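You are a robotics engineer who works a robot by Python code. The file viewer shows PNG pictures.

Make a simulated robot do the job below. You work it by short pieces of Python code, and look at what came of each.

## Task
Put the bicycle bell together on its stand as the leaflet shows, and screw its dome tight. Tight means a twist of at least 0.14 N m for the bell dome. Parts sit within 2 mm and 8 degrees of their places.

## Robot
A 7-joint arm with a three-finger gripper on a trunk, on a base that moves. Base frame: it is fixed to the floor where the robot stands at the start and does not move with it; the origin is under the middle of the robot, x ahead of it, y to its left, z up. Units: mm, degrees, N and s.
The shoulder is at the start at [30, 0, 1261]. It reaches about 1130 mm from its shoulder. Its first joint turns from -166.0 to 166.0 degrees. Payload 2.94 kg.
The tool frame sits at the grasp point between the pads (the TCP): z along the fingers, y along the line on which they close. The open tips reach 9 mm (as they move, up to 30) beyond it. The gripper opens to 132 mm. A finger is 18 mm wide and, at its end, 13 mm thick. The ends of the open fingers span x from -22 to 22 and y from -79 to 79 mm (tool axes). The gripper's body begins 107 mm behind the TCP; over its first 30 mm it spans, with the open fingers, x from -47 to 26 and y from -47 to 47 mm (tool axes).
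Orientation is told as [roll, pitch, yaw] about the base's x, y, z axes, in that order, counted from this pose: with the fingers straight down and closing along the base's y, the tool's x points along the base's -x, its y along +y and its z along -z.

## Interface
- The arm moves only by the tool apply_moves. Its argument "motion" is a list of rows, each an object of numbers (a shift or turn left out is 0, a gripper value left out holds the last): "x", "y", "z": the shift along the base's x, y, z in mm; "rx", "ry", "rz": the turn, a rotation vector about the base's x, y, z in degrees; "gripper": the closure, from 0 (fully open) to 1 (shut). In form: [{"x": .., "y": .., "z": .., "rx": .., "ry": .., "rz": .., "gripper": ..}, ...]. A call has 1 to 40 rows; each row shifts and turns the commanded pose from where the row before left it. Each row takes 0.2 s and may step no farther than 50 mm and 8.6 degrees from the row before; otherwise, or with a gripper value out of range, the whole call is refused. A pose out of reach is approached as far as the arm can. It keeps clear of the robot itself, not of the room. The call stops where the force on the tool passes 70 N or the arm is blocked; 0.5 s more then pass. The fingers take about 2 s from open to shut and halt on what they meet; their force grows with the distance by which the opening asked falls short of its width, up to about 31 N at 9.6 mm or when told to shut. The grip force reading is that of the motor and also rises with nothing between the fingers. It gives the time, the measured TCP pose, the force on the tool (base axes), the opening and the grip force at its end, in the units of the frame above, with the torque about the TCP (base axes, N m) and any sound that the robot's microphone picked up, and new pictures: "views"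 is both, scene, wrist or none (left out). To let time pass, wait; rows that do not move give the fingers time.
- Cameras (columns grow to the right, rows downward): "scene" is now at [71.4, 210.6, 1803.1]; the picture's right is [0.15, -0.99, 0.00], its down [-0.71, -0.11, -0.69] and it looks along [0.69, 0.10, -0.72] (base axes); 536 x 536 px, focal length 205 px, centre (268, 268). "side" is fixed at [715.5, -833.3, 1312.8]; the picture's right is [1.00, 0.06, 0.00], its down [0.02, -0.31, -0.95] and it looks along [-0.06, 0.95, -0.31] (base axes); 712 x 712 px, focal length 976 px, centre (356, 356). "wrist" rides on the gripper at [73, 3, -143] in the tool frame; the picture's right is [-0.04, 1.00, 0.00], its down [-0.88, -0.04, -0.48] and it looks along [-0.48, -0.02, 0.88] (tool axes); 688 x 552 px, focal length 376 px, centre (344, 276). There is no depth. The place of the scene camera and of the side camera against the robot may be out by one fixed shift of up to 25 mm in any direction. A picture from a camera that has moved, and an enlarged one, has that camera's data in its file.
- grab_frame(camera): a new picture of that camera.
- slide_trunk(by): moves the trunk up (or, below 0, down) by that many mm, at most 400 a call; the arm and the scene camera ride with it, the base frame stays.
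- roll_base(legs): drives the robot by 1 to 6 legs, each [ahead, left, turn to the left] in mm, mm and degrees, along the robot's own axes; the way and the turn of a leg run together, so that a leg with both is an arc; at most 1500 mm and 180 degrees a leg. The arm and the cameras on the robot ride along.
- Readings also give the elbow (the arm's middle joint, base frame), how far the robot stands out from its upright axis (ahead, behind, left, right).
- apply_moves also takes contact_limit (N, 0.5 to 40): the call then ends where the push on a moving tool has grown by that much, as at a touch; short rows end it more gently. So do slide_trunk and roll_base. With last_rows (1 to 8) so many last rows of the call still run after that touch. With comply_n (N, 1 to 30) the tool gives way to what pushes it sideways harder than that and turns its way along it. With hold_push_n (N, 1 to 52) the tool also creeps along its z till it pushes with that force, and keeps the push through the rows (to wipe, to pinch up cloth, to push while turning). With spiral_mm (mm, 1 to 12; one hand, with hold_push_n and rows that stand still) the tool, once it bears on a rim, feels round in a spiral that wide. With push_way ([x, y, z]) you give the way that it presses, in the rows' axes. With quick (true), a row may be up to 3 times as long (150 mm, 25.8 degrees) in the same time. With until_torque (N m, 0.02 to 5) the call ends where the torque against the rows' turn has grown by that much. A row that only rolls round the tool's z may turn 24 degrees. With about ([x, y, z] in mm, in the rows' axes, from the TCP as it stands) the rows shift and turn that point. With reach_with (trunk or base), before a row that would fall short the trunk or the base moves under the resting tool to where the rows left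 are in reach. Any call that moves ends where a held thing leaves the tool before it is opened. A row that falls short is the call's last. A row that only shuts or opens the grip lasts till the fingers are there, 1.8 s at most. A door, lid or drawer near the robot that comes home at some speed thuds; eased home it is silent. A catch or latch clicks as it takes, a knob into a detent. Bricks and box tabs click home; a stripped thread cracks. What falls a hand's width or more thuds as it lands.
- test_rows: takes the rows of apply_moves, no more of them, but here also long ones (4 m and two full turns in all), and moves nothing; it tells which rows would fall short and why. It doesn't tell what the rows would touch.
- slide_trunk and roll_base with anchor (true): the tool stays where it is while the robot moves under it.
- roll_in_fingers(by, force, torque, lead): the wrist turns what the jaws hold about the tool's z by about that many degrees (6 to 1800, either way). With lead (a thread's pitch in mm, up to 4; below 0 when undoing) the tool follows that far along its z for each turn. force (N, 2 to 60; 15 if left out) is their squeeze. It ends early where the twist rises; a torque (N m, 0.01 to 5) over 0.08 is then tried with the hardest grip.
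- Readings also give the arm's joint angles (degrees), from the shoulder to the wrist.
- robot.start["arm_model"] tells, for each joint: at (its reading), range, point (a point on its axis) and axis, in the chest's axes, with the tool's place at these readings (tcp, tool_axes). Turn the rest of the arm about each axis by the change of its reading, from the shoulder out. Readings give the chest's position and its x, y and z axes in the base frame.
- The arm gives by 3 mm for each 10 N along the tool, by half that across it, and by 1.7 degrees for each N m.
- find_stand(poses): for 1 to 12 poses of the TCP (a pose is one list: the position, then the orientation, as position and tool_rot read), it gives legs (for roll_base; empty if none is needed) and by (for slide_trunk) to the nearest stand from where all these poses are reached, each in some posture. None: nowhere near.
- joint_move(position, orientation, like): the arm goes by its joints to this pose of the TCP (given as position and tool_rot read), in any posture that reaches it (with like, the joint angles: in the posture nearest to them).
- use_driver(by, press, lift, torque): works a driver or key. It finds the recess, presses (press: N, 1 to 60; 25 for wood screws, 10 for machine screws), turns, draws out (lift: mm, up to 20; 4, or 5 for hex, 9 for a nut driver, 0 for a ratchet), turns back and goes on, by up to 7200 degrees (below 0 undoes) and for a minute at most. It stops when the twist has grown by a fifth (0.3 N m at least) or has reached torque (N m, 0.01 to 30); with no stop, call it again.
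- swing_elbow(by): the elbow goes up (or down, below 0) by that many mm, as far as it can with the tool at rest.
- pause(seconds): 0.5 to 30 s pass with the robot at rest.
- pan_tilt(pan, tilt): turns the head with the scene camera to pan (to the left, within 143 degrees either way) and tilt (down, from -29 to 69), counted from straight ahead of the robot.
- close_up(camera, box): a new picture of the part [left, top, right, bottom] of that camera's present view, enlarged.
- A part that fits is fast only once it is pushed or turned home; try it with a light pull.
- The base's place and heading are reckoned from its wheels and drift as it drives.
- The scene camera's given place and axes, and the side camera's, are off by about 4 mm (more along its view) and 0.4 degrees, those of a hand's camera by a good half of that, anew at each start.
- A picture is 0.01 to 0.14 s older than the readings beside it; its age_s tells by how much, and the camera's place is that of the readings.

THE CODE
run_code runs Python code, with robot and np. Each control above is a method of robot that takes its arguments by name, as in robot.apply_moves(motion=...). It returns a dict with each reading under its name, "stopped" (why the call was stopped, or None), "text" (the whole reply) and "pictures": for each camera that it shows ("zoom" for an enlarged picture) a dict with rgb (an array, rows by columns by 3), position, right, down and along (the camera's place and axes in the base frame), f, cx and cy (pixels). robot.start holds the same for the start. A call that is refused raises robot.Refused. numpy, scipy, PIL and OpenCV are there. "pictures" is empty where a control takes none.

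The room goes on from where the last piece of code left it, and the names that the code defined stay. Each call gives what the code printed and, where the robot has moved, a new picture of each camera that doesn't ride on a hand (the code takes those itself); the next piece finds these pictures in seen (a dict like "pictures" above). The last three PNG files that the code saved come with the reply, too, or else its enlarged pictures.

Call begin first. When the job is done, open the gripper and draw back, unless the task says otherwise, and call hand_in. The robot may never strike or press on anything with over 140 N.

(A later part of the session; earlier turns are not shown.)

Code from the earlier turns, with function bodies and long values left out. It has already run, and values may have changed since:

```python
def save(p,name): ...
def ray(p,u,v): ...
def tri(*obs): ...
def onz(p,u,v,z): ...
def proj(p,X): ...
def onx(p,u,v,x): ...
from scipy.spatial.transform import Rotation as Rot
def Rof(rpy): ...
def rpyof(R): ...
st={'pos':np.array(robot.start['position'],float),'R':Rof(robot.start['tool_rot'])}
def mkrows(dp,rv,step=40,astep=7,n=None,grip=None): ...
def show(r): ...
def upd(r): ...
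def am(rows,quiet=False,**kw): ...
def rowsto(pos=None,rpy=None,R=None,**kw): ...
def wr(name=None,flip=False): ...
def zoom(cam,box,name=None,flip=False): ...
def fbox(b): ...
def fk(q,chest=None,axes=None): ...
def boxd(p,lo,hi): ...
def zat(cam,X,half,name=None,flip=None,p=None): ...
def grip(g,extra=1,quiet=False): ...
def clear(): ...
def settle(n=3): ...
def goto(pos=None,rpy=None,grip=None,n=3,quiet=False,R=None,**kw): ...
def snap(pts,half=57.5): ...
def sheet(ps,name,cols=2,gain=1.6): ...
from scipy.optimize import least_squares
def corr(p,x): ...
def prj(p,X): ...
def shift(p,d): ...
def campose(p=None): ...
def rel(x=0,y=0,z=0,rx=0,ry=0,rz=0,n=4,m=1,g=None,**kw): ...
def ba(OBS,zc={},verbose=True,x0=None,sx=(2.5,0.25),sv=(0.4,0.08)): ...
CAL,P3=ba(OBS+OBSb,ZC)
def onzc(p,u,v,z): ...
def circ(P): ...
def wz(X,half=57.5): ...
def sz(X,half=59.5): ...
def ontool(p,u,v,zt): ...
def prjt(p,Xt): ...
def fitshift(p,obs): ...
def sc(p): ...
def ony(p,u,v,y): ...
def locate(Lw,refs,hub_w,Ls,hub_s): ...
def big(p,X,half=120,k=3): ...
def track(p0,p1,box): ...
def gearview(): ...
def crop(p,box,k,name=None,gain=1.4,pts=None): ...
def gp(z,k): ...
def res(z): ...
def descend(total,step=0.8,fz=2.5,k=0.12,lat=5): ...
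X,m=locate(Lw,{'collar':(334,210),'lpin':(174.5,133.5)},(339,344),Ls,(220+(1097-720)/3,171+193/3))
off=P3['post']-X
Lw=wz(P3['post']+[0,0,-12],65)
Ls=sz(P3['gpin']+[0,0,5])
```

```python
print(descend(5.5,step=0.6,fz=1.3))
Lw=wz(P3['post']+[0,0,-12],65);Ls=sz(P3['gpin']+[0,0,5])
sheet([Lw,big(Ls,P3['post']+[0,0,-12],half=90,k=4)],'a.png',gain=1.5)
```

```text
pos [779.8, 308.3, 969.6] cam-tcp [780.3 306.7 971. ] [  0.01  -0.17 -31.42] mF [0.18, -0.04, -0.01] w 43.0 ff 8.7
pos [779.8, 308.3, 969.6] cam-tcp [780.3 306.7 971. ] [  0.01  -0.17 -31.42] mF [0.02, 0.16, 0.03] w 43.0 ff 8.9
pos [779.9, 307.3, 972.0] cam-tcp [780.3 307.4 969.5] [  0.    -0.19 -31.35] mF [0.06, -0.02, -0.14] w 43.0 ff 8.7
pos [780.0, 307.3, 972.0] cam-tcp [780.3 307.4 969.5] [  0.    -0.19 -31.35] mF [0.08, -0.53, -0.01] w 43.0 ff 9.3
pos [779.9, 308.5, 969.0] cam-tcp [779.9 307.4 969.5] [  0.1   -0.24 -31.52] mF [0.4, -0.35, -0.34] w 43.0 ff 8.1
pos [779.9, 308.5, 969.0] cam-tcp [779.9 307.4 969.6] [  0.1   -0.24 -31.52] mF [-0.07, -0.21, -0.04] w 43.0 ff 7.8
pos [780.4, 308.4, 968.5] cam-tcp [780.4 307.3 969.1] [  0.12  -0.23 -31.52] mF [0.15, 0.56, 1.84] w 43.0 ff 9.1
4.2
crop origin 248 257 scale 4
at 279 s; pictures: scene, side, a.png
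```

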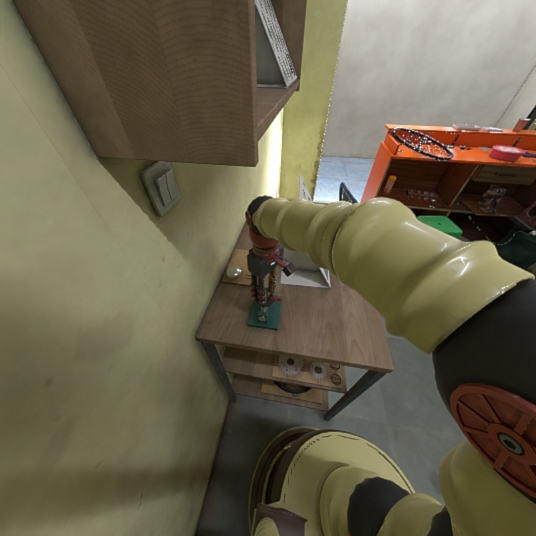

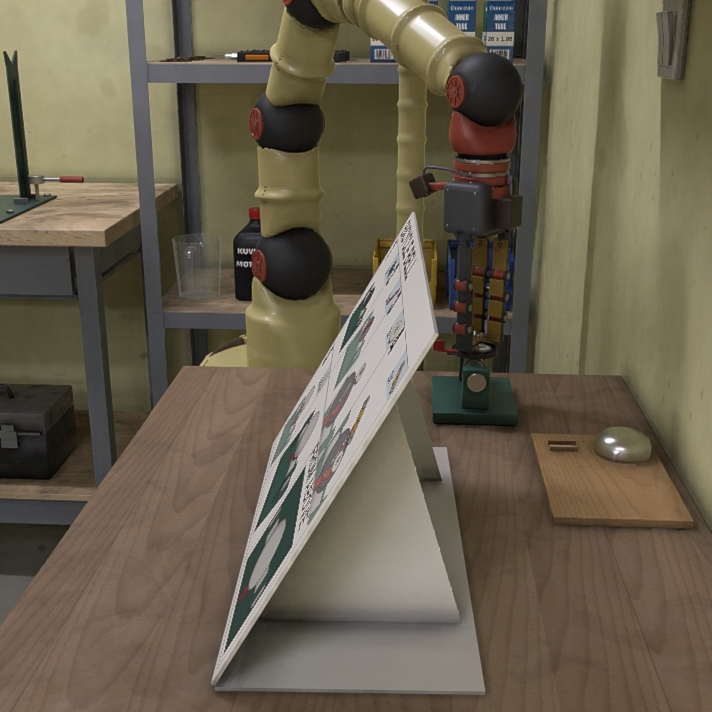

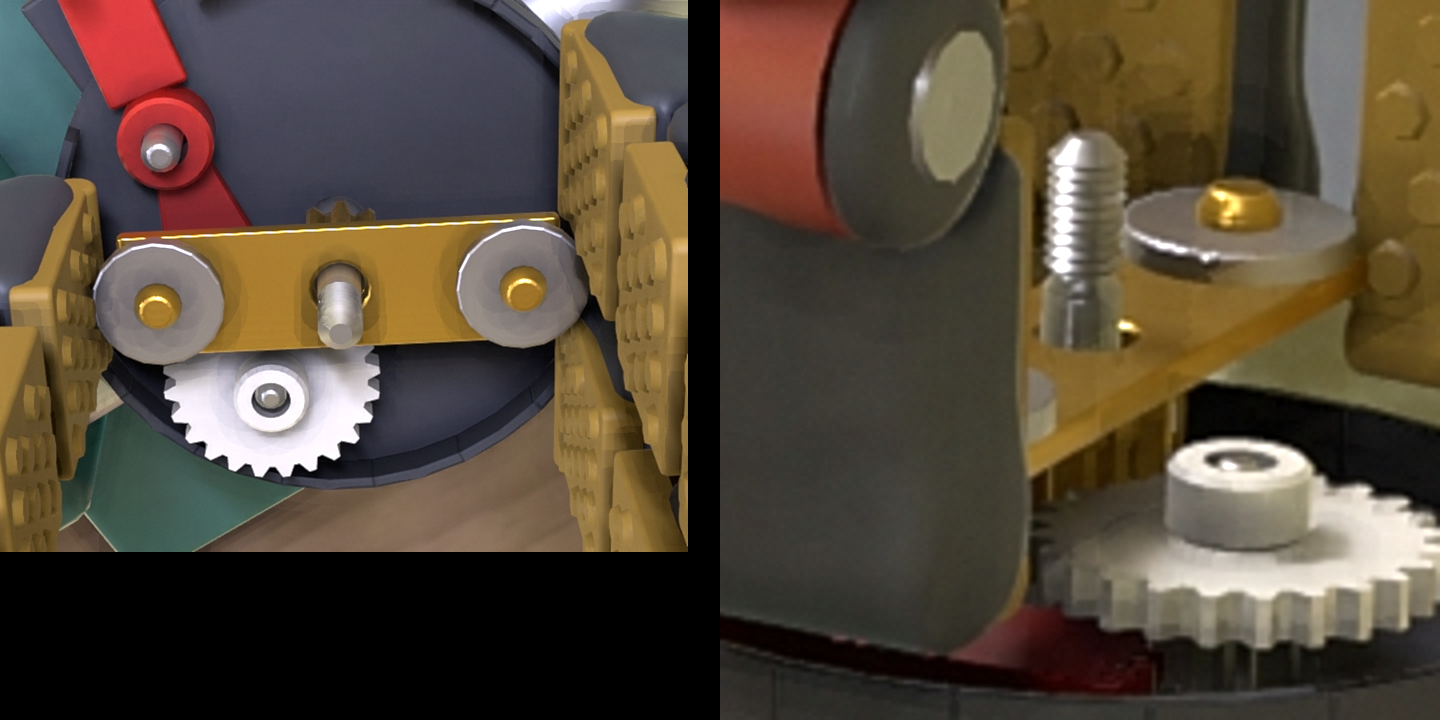

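```python
rel(z=0.5,n=2)
rel(g=0.60,n=6)
rel(z=12,m=6,n=1)
rel(z=22,m=3,n=1)
goto([785,300,1003],[0,0,-90],grip=0.42);clear()
Lw=wz(P3['post']+[-10,-3,-15],80);Ls=sz(P3['gpin']+[0,0,5]);Ls_pre=Ls;Lw_pre=Lw
sheet([Lw,big(Ls,P3['post']+[-3,0,-12],half=140,k=3)],'a.png',gain=1.4)
```

```text
pos [780.4, 308.3, 968.5] cam-tcp [780.4 307.3 969.1] [  0.14  -0.24 -31.52] mF [0.61, 0.42, 2.66] w 43.0 ff 8.2
pos [778.5, 307.9, 968.2] cam-tcp [779.2 308.1 968.9] [  0.18  -0.12 -31.48] mF [0.06, 0.15, 0.6] w 53.1 ff 0.2
pos [779.3, 306.6, 979.5] cam-tcp [780.6 306.8 980.6] [  0.05  -0.18 -31.53] mF None w 53.1 ff 0.1
pos [779.5, 307.5, 1003.0] cam-tcp [ 779.5  307.  1002.9] [  0.18  -0.05 -31.49] mF None w 53.1 ff 0.2
pos [785.5, 300.5, 1003.1] rot [-0.5, -0.3, -89.9] w 76.2 ff 0.0 mF [0.26, 0.28, -0.16]
   axis clearance: shelf 94 leaflet 143 wall 213 chestz 938
crop origin 183 207 scale 3
at 287 s; pictures: scene, side, a.png
```

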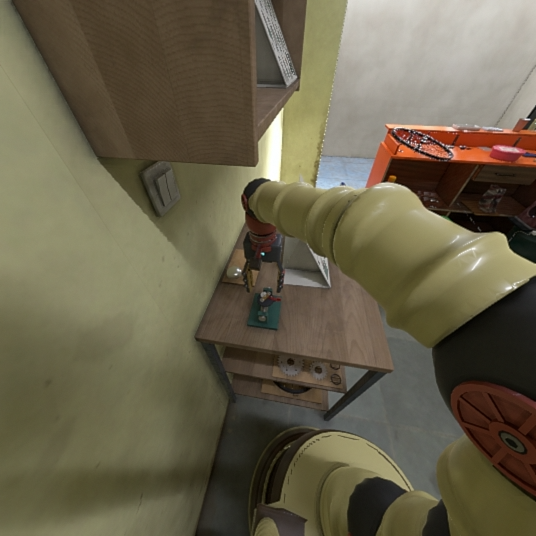

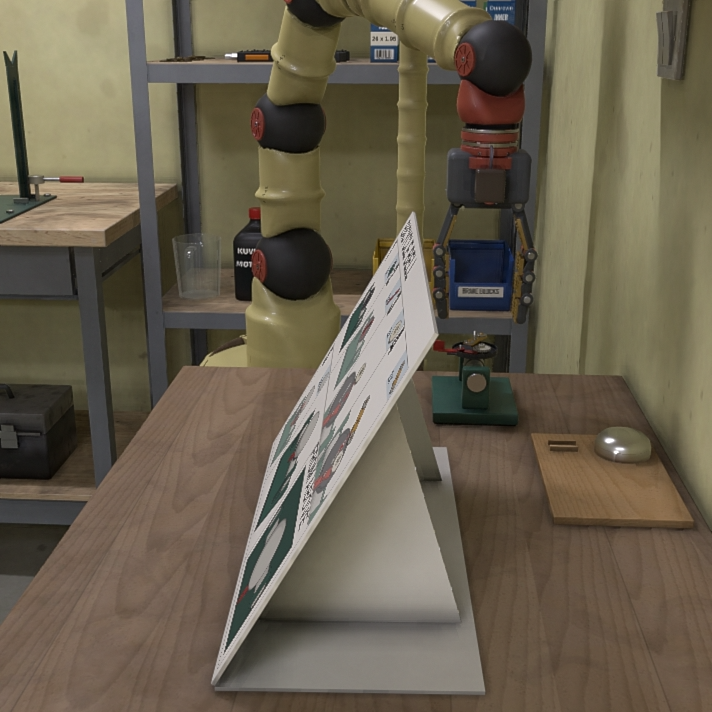

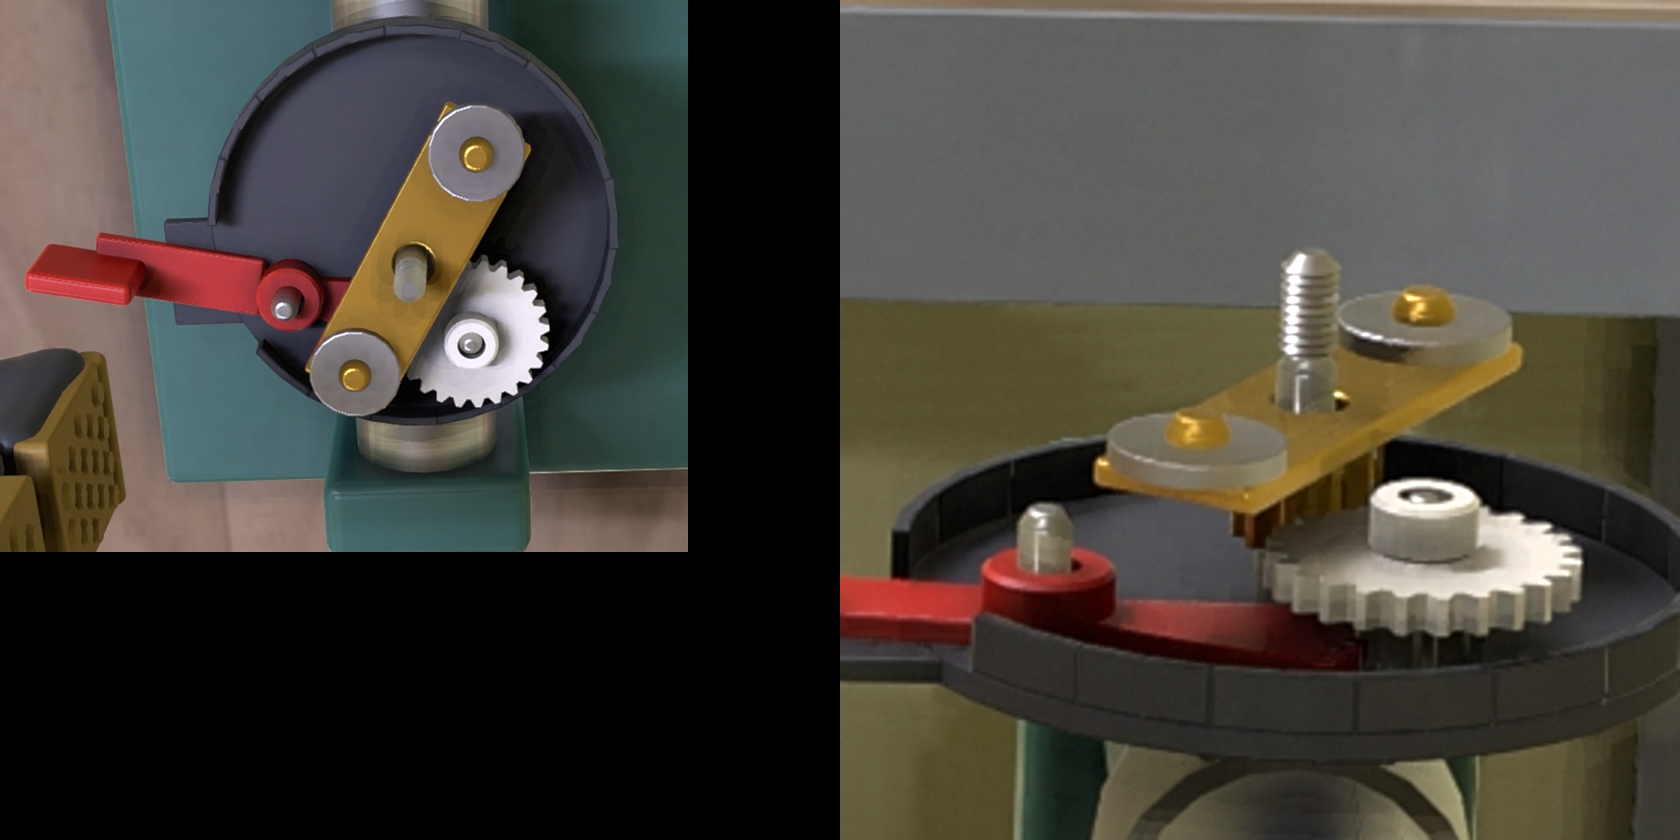

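```python
goto([835,200,1000],[0,0,-30],grip=0.455);clear()
goto([900,158,960],[0,0,0]);clear()
goto([925,156,940],[0,0,0],step=10);clear()
DC=np.array([933.3,155.8,872.])
r=am(rowsto([DC[0],DC[1],925],[0,0,0],step=3)+[{'x':0.}]*3,contact_limit=4);clear()
rel()
Lw=wz(DC+[0,0,4],110);Ls=sz(DC+[0,0,12])
Cz=zat('scene',st['pos']+[8,-5,200],45)
sheet([Lw,Ls,Cz],'a.png',gain=1.2,cols=3)
```

```text
pos [835.2, 198.9, 998.6] rot [0.1, 0.1, -30.1] w 72.1 ff 0.1 mF [0.03, -0.47, -0.08]
   axis clearance: shelf 87 leaflet 101 wall 164 chestz 939
pos [899.2, 157.7, 960.9] rot [-0.1, 0.5, -0.2] w 72.1 ff 0.1 mF [0.33, -0.15, -0.23]
   axis clearance: shelf 101 leaflet 161 wall 98 chestz 939
pos [925.0, 156.1, 938.6] rot [0.0, -0.1, 0.3] w 72.1 ff 0.0 mF [0.25, -0.2, -0.16]
   axis clearance: shelf 114 leaflet 172 wall 74 chestz 939
t 295.2 pos [933.9, 157.5, 929.1] rot [0.1, 0.0, -0.2] F [-0.5, -0.1, -0.2] T [0.01, 0.01, 0.02] w 72.1 ff 0.1 stop None
   q [-37.7, 31.0, 14.5, 58.3, 0.1, 75.9, -53.4] elb [681.1, 492.3, 1260.0]
   >> mean force: [-0.24, -0.12, -0.23]
   >> joints allow a turn about the tool's z of: [220.0, -110.0]
   axis clearance: shelf 122 leaflet 173 wall 65 chestz 939
pos [933.8, 157.4, 929.0] cam-tcp [933.9 156.5 927. ] [ 0.04 -0.02 -0.21] mF [0.27, -0.11, 0.02] w 72.1 ff 0.1
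at 296 s; pictures: scene, side
```

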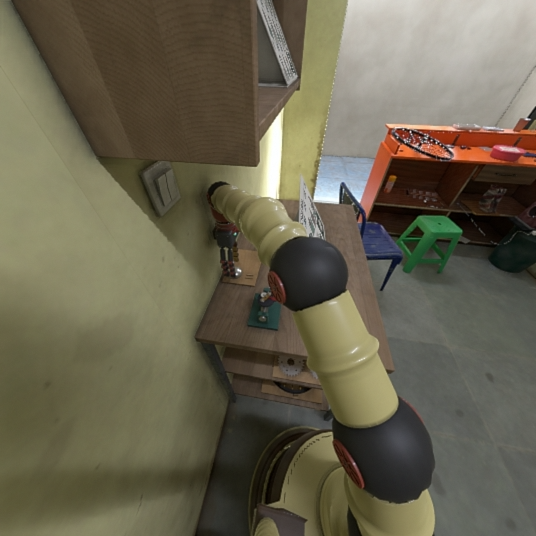

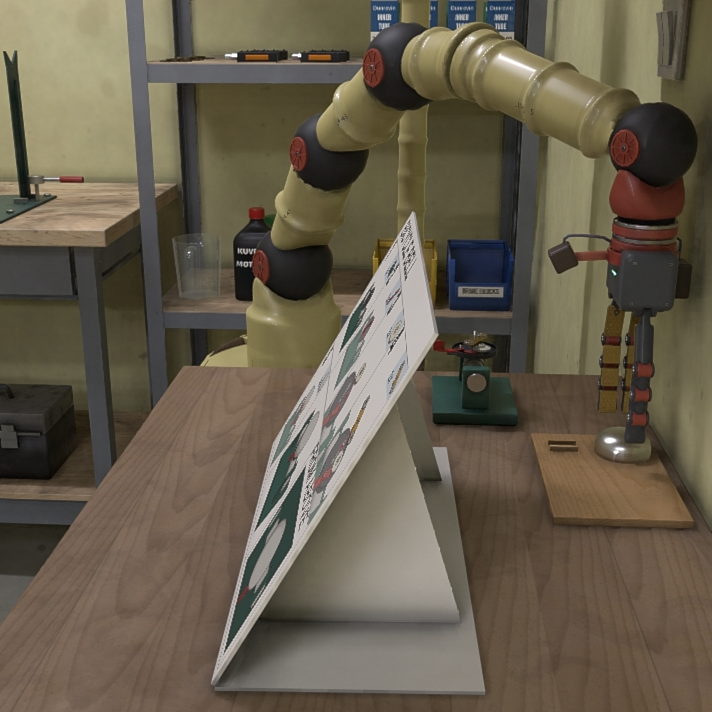

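View /workdir/runs/start0/a.png

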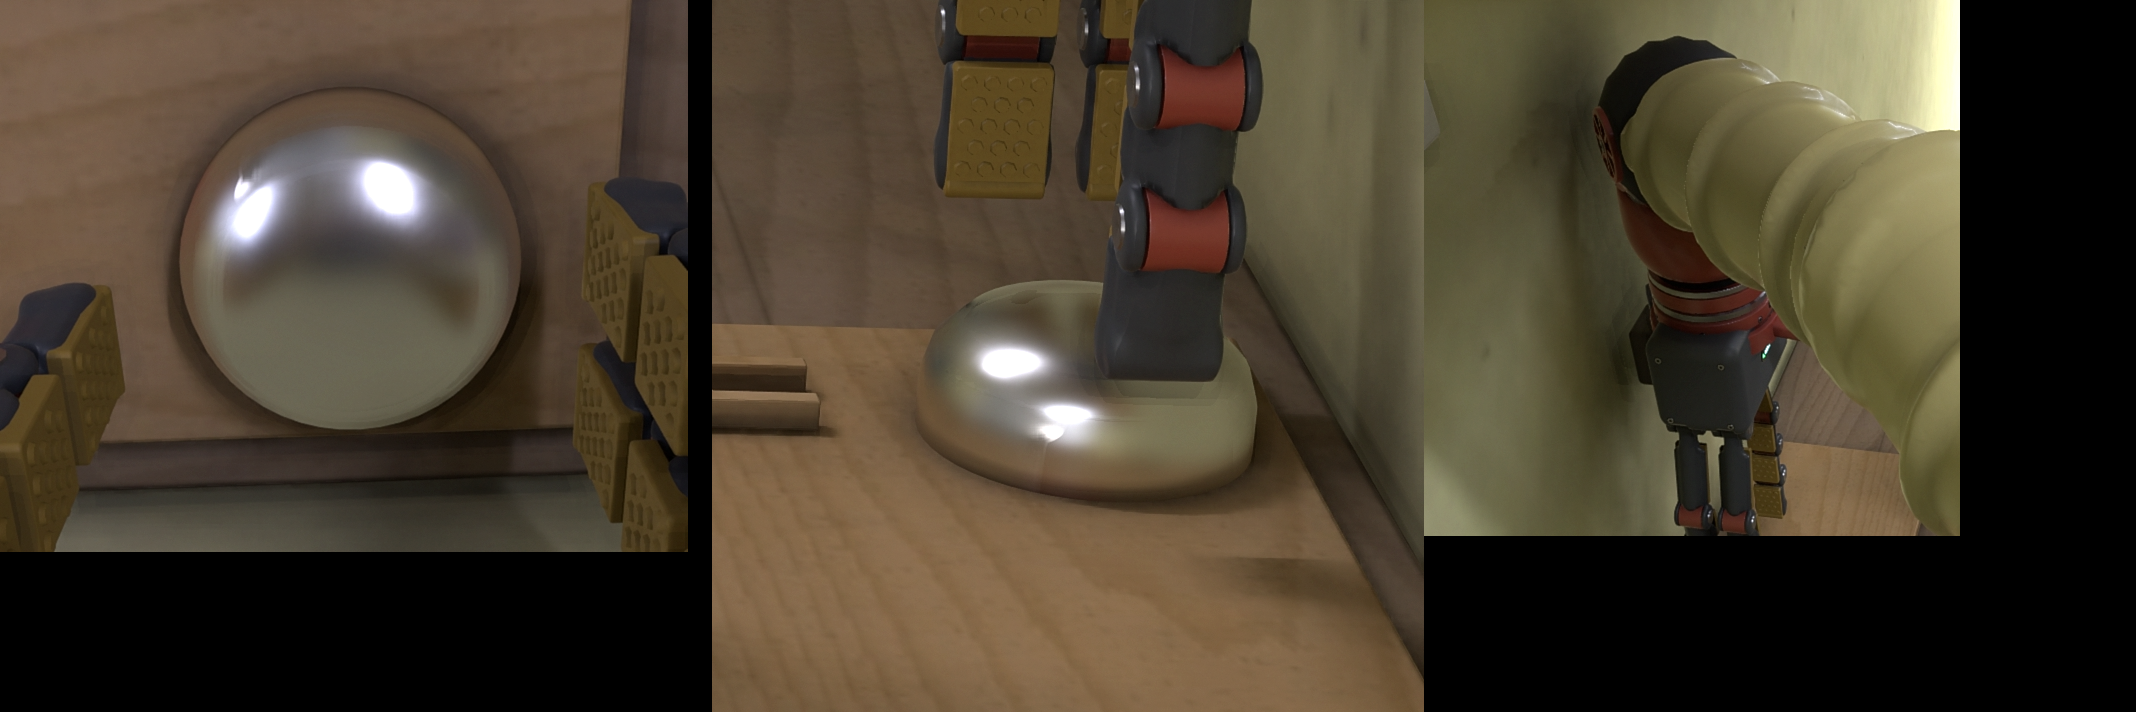

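```python
zt=927.5
pts=[ontool(Lw,u,v,zt-868.2) for u,v in [(350,87),(228,142),(472,136),(185,222),(515,210)]]
c,rr=circ(pts);print(c,rr)
pts=[ontool(Lw,u,v,zt-874) for u,v in [(179,262),(521,255)]];print(pts)
dw=st['R']@np.array([c[0],c[1]-0.1,0]);print(dw)
rel(x=dw[0],y=dw[1],z=-8,m=4,n=2)
r=am([{'z':-1.5}]*12+[{'x':0.}]*3,contact_limit=3.5)
rel()
Lw=wz(DC+[0,0,4],115);Ls=sz(DC+[0,0,12])
sheet([Lw,Ls],'a.png',gain=1.2)
```

```text
[0.61 0.6 ] 30.04
[array([  3.58637937, -29.37241959,  53.5       ]), array([ 2.11793516, 30.03410254, 53.5       ])]
[-0.60825096  0.50212549  0.00087266]
pos [932.5, 156.7, 919.0] cam-tcp [932.3 157.8 918. ] [ 0.04 -0.07 -0.18] mF [0.6, 0.18, 0.43] w 72.1 ff 0.0
t 300.8 pos [932.7, 157.4, 902.4] rot [0.1, 0.0, -0.2] F [-0.1, -0.3, 0.3] T [0.0, 0.04, -0.01] w 72.1 ff 0.2 stop None
   q [-37.7, 30.9, 16.0, 59.9, 0.1, 72.9, -53.4] elb [688.2, 489.8, 1255.4]
   >> mean force: [-0.02, -0.05, 0.19]
   >> joints allow a turn about the tool's z of: [220.0, -110.0]
pos [932.7, 157.4, 902.4] cam-tcp [932.8 156.7 899.5] [ 0.05 -0.11 -0.24] mF [0.28, 0.21, 0.23] w 72.1 ff 0.1
at 302 s; pictures: scene, side, a.png
```

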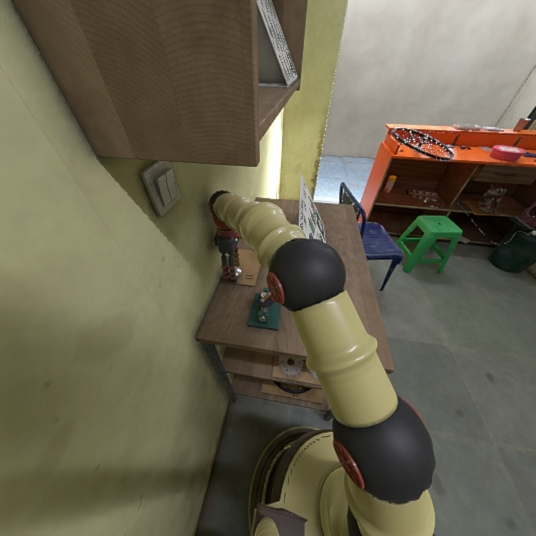

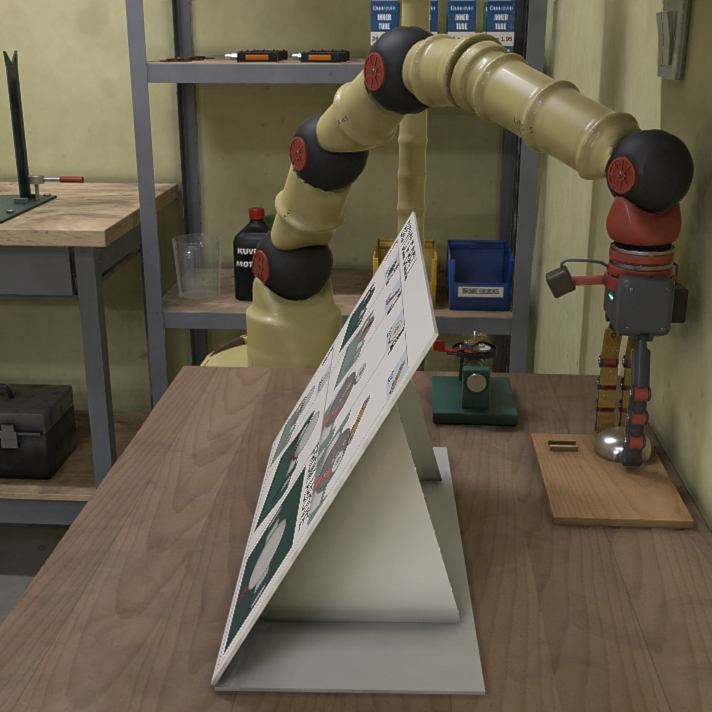

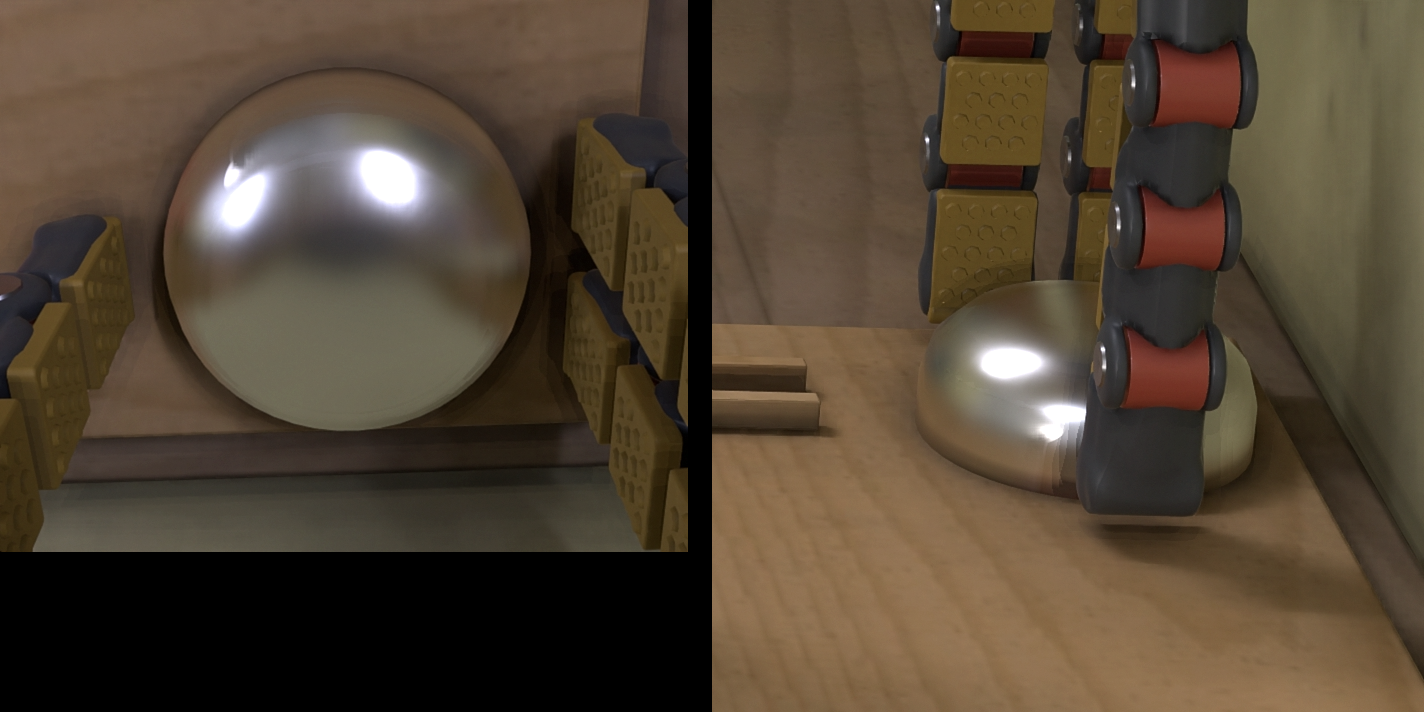

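```python
zt=900.8
c,rr=circ([ontool(Lw,u,v,zt-868.2) for u,v in [(347,67),(215,127),(480,122),(170,210),(524,200)]]);print(c,rr)
dw=st['R']@np.array([c[0],c[1]-0.1,0]);print(dw)
rel(x=dw[0],y=dw[1],g=0.505,n=4)
print(descend(5,step=0.7,fz=1.2))
Lw=wz(DC+[0,0,4],115);Ls=sz(DC+[0,0,12]);Ls_touch=Ls
sheet([Lw,Ls],'a.png',gain=1.2)
```

```text
[ 0.48 -0.15] 29.78
[-0.48086974 -0.24832258 -0.00043633]
pos [932.4, 156.5, 901.5] cam-tcp [933.  157.2 901.2] [ 0.17  0.03 -0.23] mF [-0.14, -0.1, -0.03] w 65.7 ff 0.2
pos [931.9, 157.3, 900.0] cam-tcp [932.1 156.4 900.7] [ 0.17 -0.04 -0.36] mF [0.06, 0.24, 0.08] w 65.7 ff 0.0
pos [930.8, 157.8, 899.8] cam-tcp [933.8 157.7 898.7] [ 0.12  0.04 -0.3 ] mF [0.26, -0.1, 0.18] w 65.7 ff 0.0
pos [931.8, 158.1, 898.6] cam-tcp [931.8 156.9 897. ] [ 0.14  0.03 -0.35] mF [-0.09, -0.22, 0.1] w 65.7 ff 0.0
pos [931.8, 158.1, 898.6] cam-tcp [931.8 156.9 897. ] [ 0.14  0.03 -0.34] mF [-0.03, 0.04, 0.15] w 65.7 ff 0.1
pos [933.0, 156.3, 896.6] cam-tcp [931.9 157.3 896.3] [ 0.07 -0.01 -0.27] mF [0.15, 0.68, 0.82] w 65.7 ff 0.0
pos [932.8, 156.7, 896.4] cam-tcp [932.  157.  897.2] [ 0.01 -0.01 -0.26] mF [0.64, -1.11, 2.49] w 65.9 ff 0.9
4.2
at 310 s; pictures: scene, side, a.png
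```

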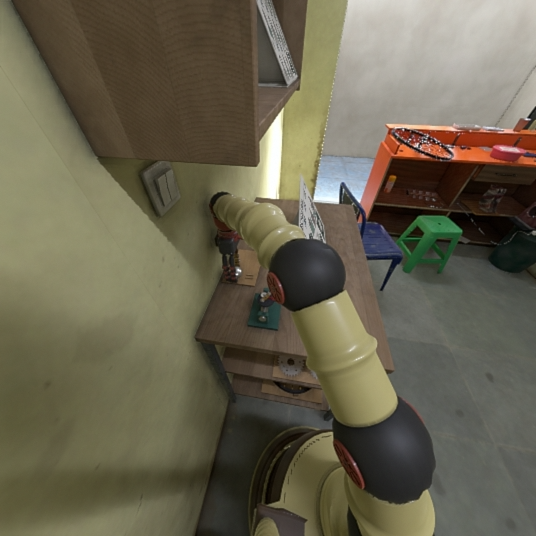

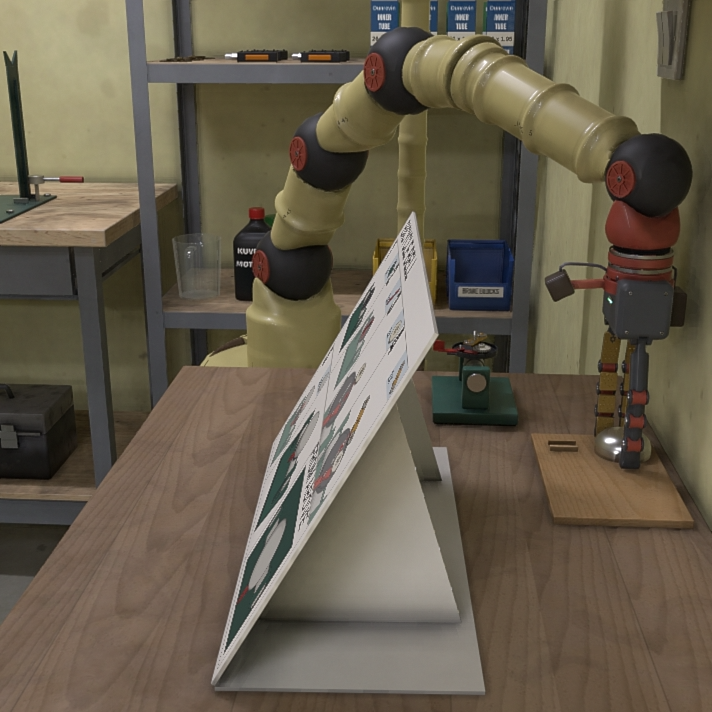

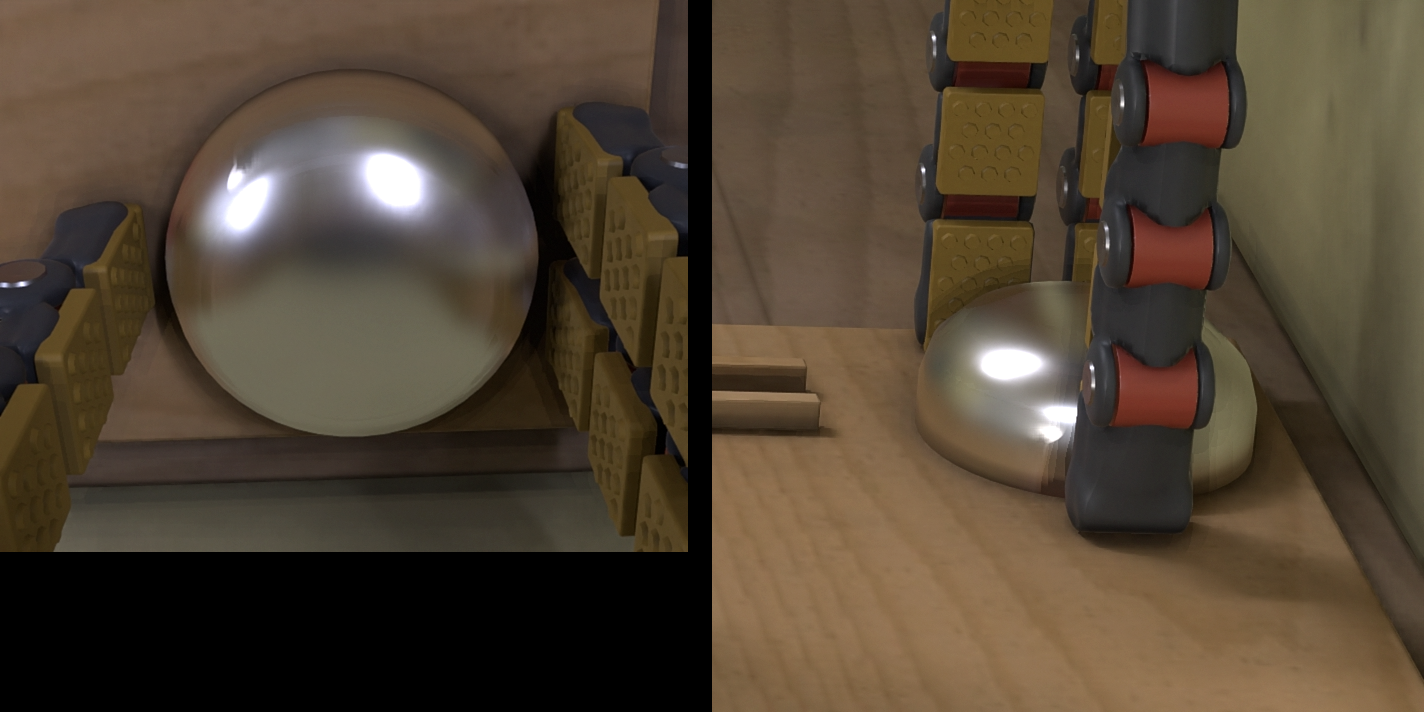

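```python
zt=896.6
c,rr=circ([ontool(Lw,u,v,zt-868.2) for u,v in [(352,69),(218,129),(486,124),(172,212),(531,204)]]);print(c,rr)
dw=st['R']@np.array([c[0],c[1]-0.1,0]);print(dw)
rel(x=dw[0]*0.7,y=dw[1]*0.7,z=2.2,n=4)
Ls=sz(DC+[0,0,12]);d,mx=track(Ls_touch,Ls,(360,340,510,440));print(d*[0.18,-0.197],mx)
rel(g=0.615,n=6)
Lw0=wz(DC+[0,0,4],115);Ls0=sz(DC+[0,0,12])
rel(x=-3,z=12,m=4)
Lw=wz(DC+[-3,0,16],115);Ls=sz(DC+[0,0,12])
sheet([Lw0,Ls0,Lw,Ls],'a.png',gain=1.2)
```

```text
[-0.29  0.29] 29.66
[0.29066146 0.18898655 0.        ]
pos [933.9, 157.7, 897.2] cam-tcp [933.1 156.3 900. ] [ 0.1   0.05 -0.23] mF [0.07, -0.14, -0.18] w 65.6 ff 0.0
[0.94483529 0.71570774] 0.9659135937690735
pos [933.6, 157.6, 897.4] cam-tcp [933.4 155.8 898.4] [ 0.25 -0.34 -0.37] mF [0.0, -0.13, 0.18] w 59.0 ff 18.1
pos [929.5, 157.6, 909.7] cam-tcp [929.8 156.8 909.8] [ 0.34 -0.32 -0.39] mF [0.04, -0.05, -0.42] w 59.0 ff 18.9
at 315 s; pictures: scene, side, a.png
```

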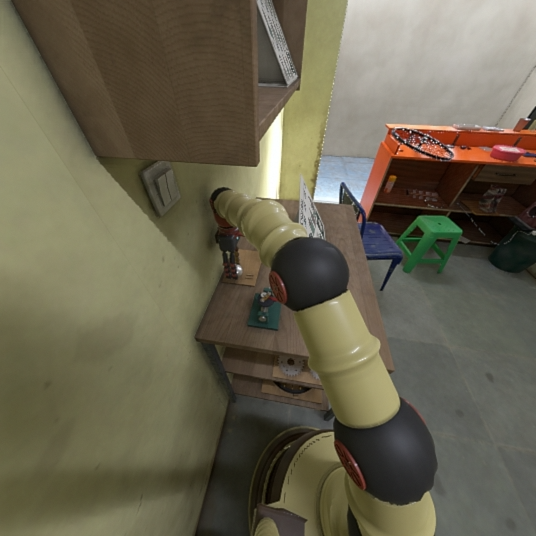

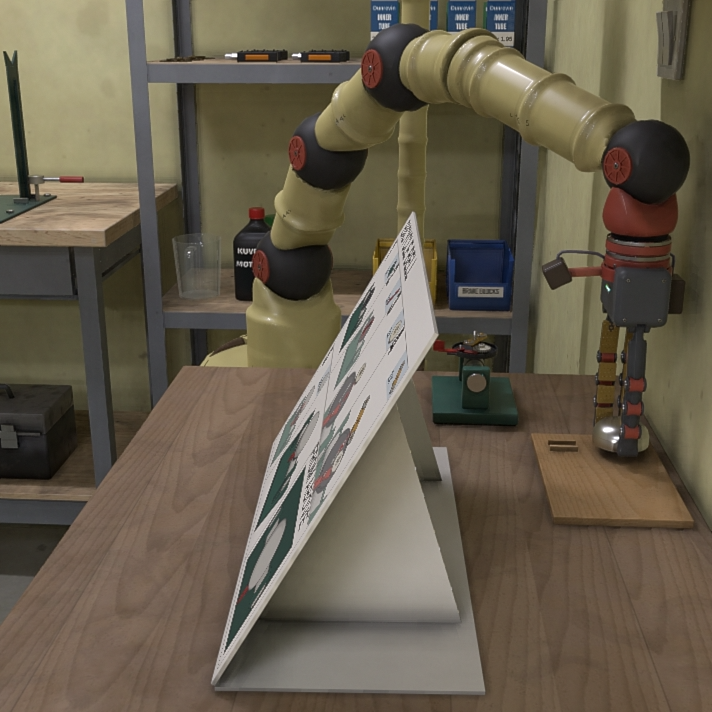

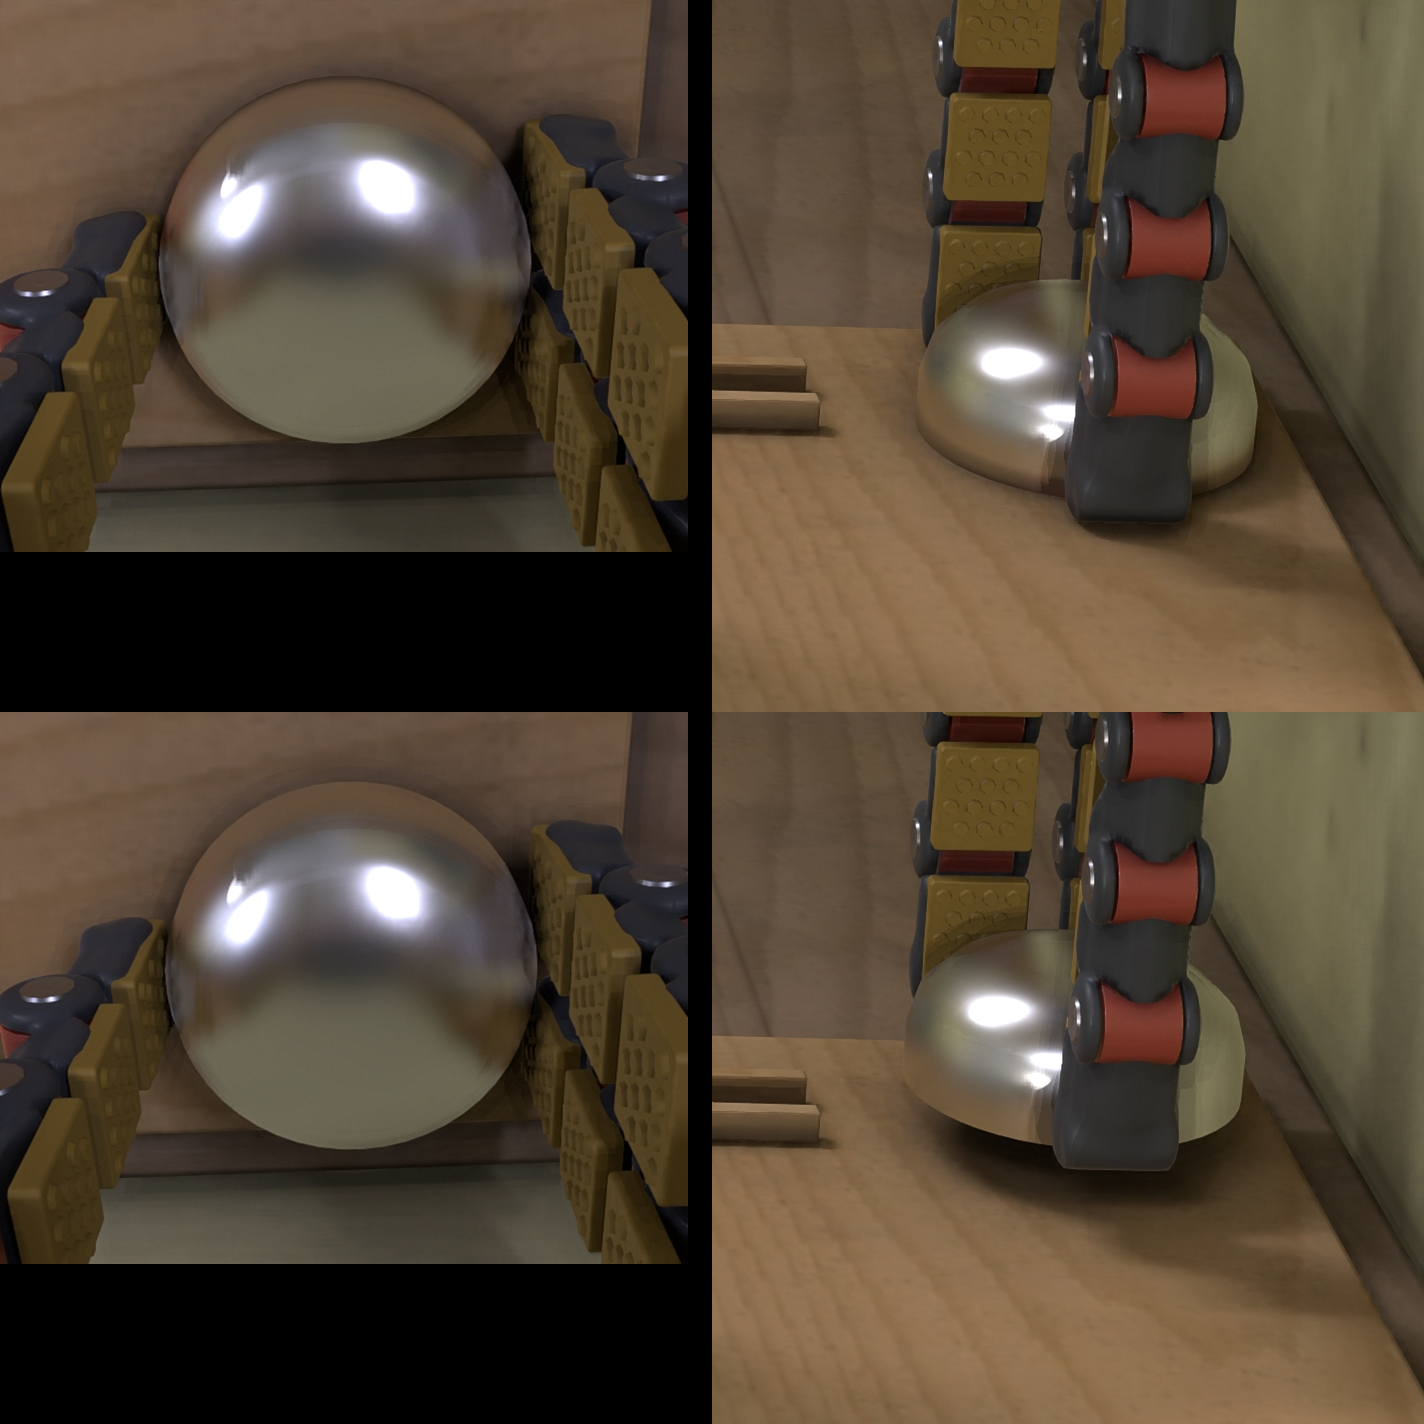

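```python
c,rr=circ([ontool(Lw,u,v,29.8) for u,v in [(351,70),(217,130),(485,125),(171,213),(531,205)]]);print(c,rr)
DT=np.array([c[0],c[1],30.0])
goto([900,158,945],[0,0,0],step=15)
goto([840,215,1001],[0,0,10],step=20);clear()
Rg=Rof([0,0,42]);tgt=P3['post']-Rg@DT;print(tgt)
goto([tgt[0],tgt[1],1001],R=Rg,step=20,astep=4);clear()
rel(z=-3,m=2)
Lw=wz(P3['post']+[-12,-6,0],100);Ls=sz(P3['gpin']+[0,0,5])
sheet([Lw,big(Ls,P3['post']+[0,0,0],half=180,k=2)],'a.png',gain=1.4)
```

```text
[-0.12  0.31] 29.95
pos [899.6, 159.1, 946.6] rot [-0.4, 0.2, 0.1] w 59.0 ff 18.3 mF [0.3, -0.16, -0.03]
pos [839.5, 213.0, 1000.9] rot [0.1, -0.1, 10.2] w 59.0 ff 18.4 mF [-0.09, 0.48, -0.27]
   axis clearance: shelf 83 leaflet 110 wall 159 chestz 938
[780.61916669 308.19907224 985.25183438]
pos [779.9, 309.7, 1000.5] rot [-0.1, 0.0, 41.8] w 59.0 ff 18.2 mF [0.04, 0.29, -0.4]
   axis clearance: shelf 97 leaflet 148 wall 219 chestz 939
pos [781.5, 308.9, 998.8] cam-tcp [781.1 309.  997.4] [-0.13 -0.08 41.69] mF [0.13, -0.12, -0.46] w 59.0 ff 18.5
crop origin 160 111 scale 2
at 322 s; pictures: scene, side, a.png
```

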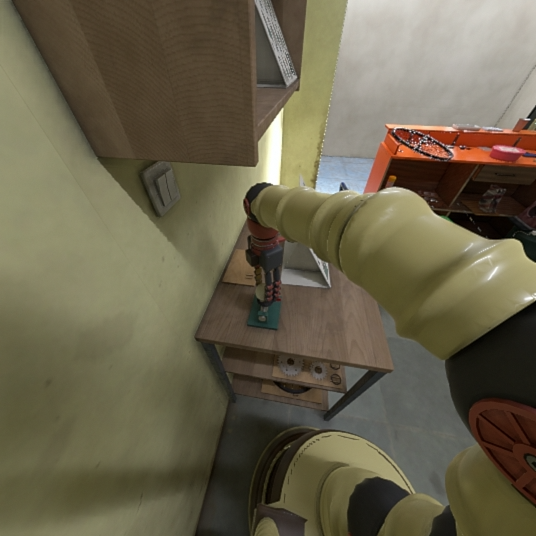

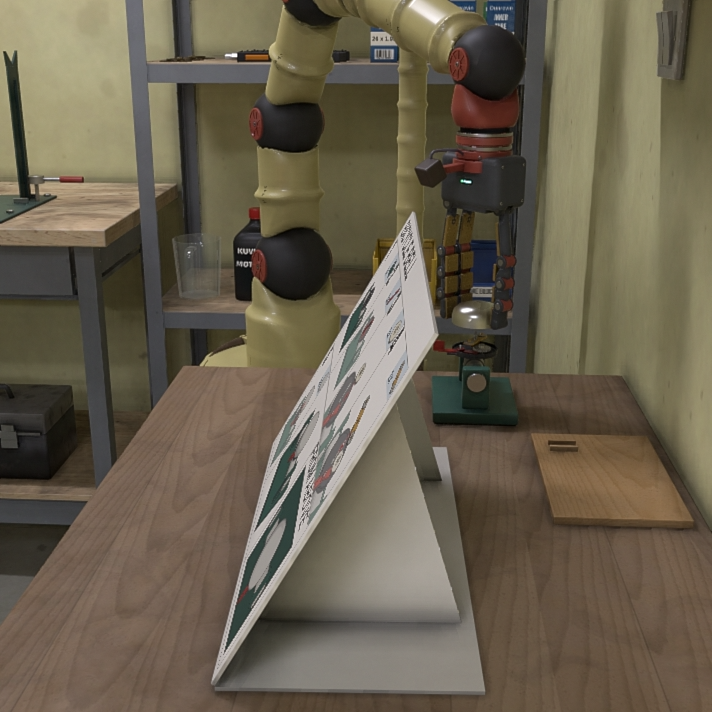

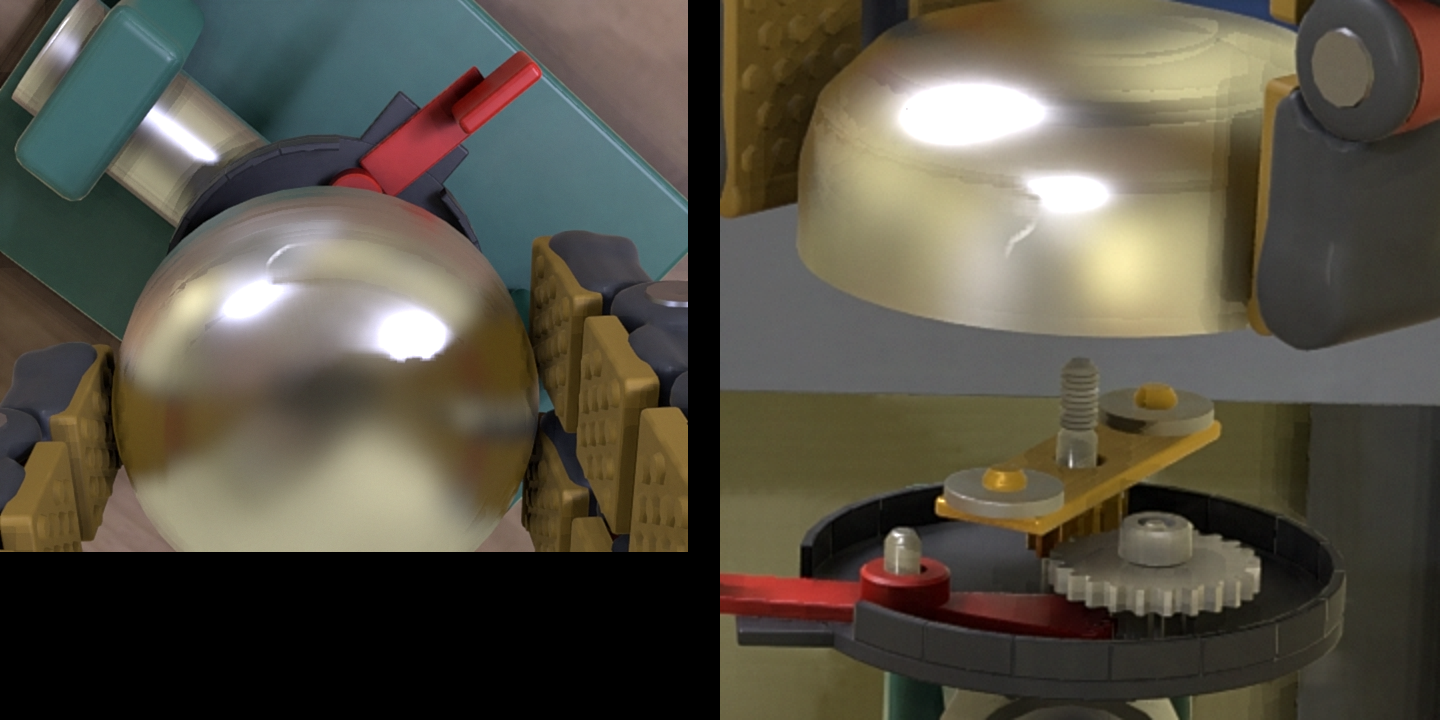

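```python
from scipy.ndimage import map_coordinates, gaussian_filter
def edgepts(p,pc,C,Rr,az,w=10):
    im=gaussian_filter(p['rgb'].astype(float),(1,1,0));out=[]
    for a in np.radians(az):
        f=lambda a:prj(pc,C+Rr*np.array([np.cos(a),np.sin(a),0]))
        u=f(a);t=f(a+0.01)-f(a-0.01);t/=np.linalg.norm(t);n=np.array([-t[1],t[0]])
        s=np.arange(-w,w+.01,0.25);prof=0
        for k in (-2,-1,0,1,2):
            P=u+np.outer(s,n)+k*t
            prof=prof+np.stack([map_coordinates(im[...,c],[P[:,1]-0.5,P[:,0]-0.5],order=1) for c in range(3)],1)
        g=np.linalg.norm(np.gradient(prof,axis=0),axis=1);out.append((a,u+s[g.argmax()]*n))
    return out
def fitdome(Lw,refs,Ls,C0,azw,azs,tilt=False,name='b.png'):
    sh=np.mean([P3[k]-onzc(Lw,*u,P3[k][2]) for k,u in refs.items()],0)
    print(' refs',[(k,(P3[k]-onzc(Lw,*u,P3[k][2])).round(2)) for k,u in refs.items()])
    pw=shift(corr(Lw,CAL),np.r_[sh,0,0,0]);ps=sc(Ls)
    z=np.r_[C0+sh,29.9,0,0]
    for it in range(2):
        E=[(pw,e) for e in edgepts(Lw,pw,z[:3],z[3],azw,w=12 if it==0 else 5)]+[(ps,e) for e in edgepts(Ls,ps,z[:3],z[3],azs,w=12 if it==0 else 5)]
        def res(z):
            Rr=Rot.from_rotvec(np.radians([z[4],z[5],0])).as_matrix();r=[]
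            for pc,(a,u) in E:
                aa=a+np.radians(np.arange(-12,12.1,0.5))
                Q=np.array([prj(pc,z[:3]+z[3]*Rr@np.array([np.cos(b),np.sin(b),0])) for b in aa])
                i=np.clip(np.linalg.norm(Q-u,axis=1).argmin(),1,len(Q)-2);t=Q[i+1]-Q[i-1];t/=np.linalg.norm(t)
                r.append(t[0]*(u-Q[i])[1]-t[1]*(u-Q[i])[0])
            return np.r_[r,(z[3]-29.9)/0.1,z[4:]/(3 if tilt else 0.05)]
        s=least_squares(res,z,loss='soft_l1',f_scale=0.7);z=s.x
    print('dome',z.round(2),'res',np.median(np.abs(s.fun)).round(2),np.abs(s.fun).max().round(1))
    a=crop(Lw,(0,0,688,552),1,pts=[(e[1],(255,0,255)) for pc,e in E if pc is pw]+[(u,(0,255,0)) for u in refs.values()])
    c=prj(ps,z[:3]-[0,0,8]).astype(int)
    b=crop(Ls,(max(c[0]-180,0),max(c[1]-150,0),c[0]+180,c[1]+150),2,pts=[(e[1],(255,0,255)) for pc,e in E if pc is ps])
    sheet([a,b],name,gain=1)
    return z
c_,Rt_=campose(Lw)
zD=fitdome(Lw,{'tabB':(400,91),'tabA':(468,151)},Ls,c_+Rt_@DT,np.arange(170,281,8),np.arange(195,305,8),tilt=True)
print('offset',(P3['post']-zD[:3]).round(2))
```

```text
refs [('tabB', array([ 0.26, -0.1 ,  0.  ])), ('tabA', array([0.51, 0.35, 0.  ]))]
dome [781.47 309.23 966.25  29.82  -0.26  -0.04] res 0.27 2.4
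offset [ -0.97  -0.72 -11.  ]
at 322 s; pictures: b.png
```

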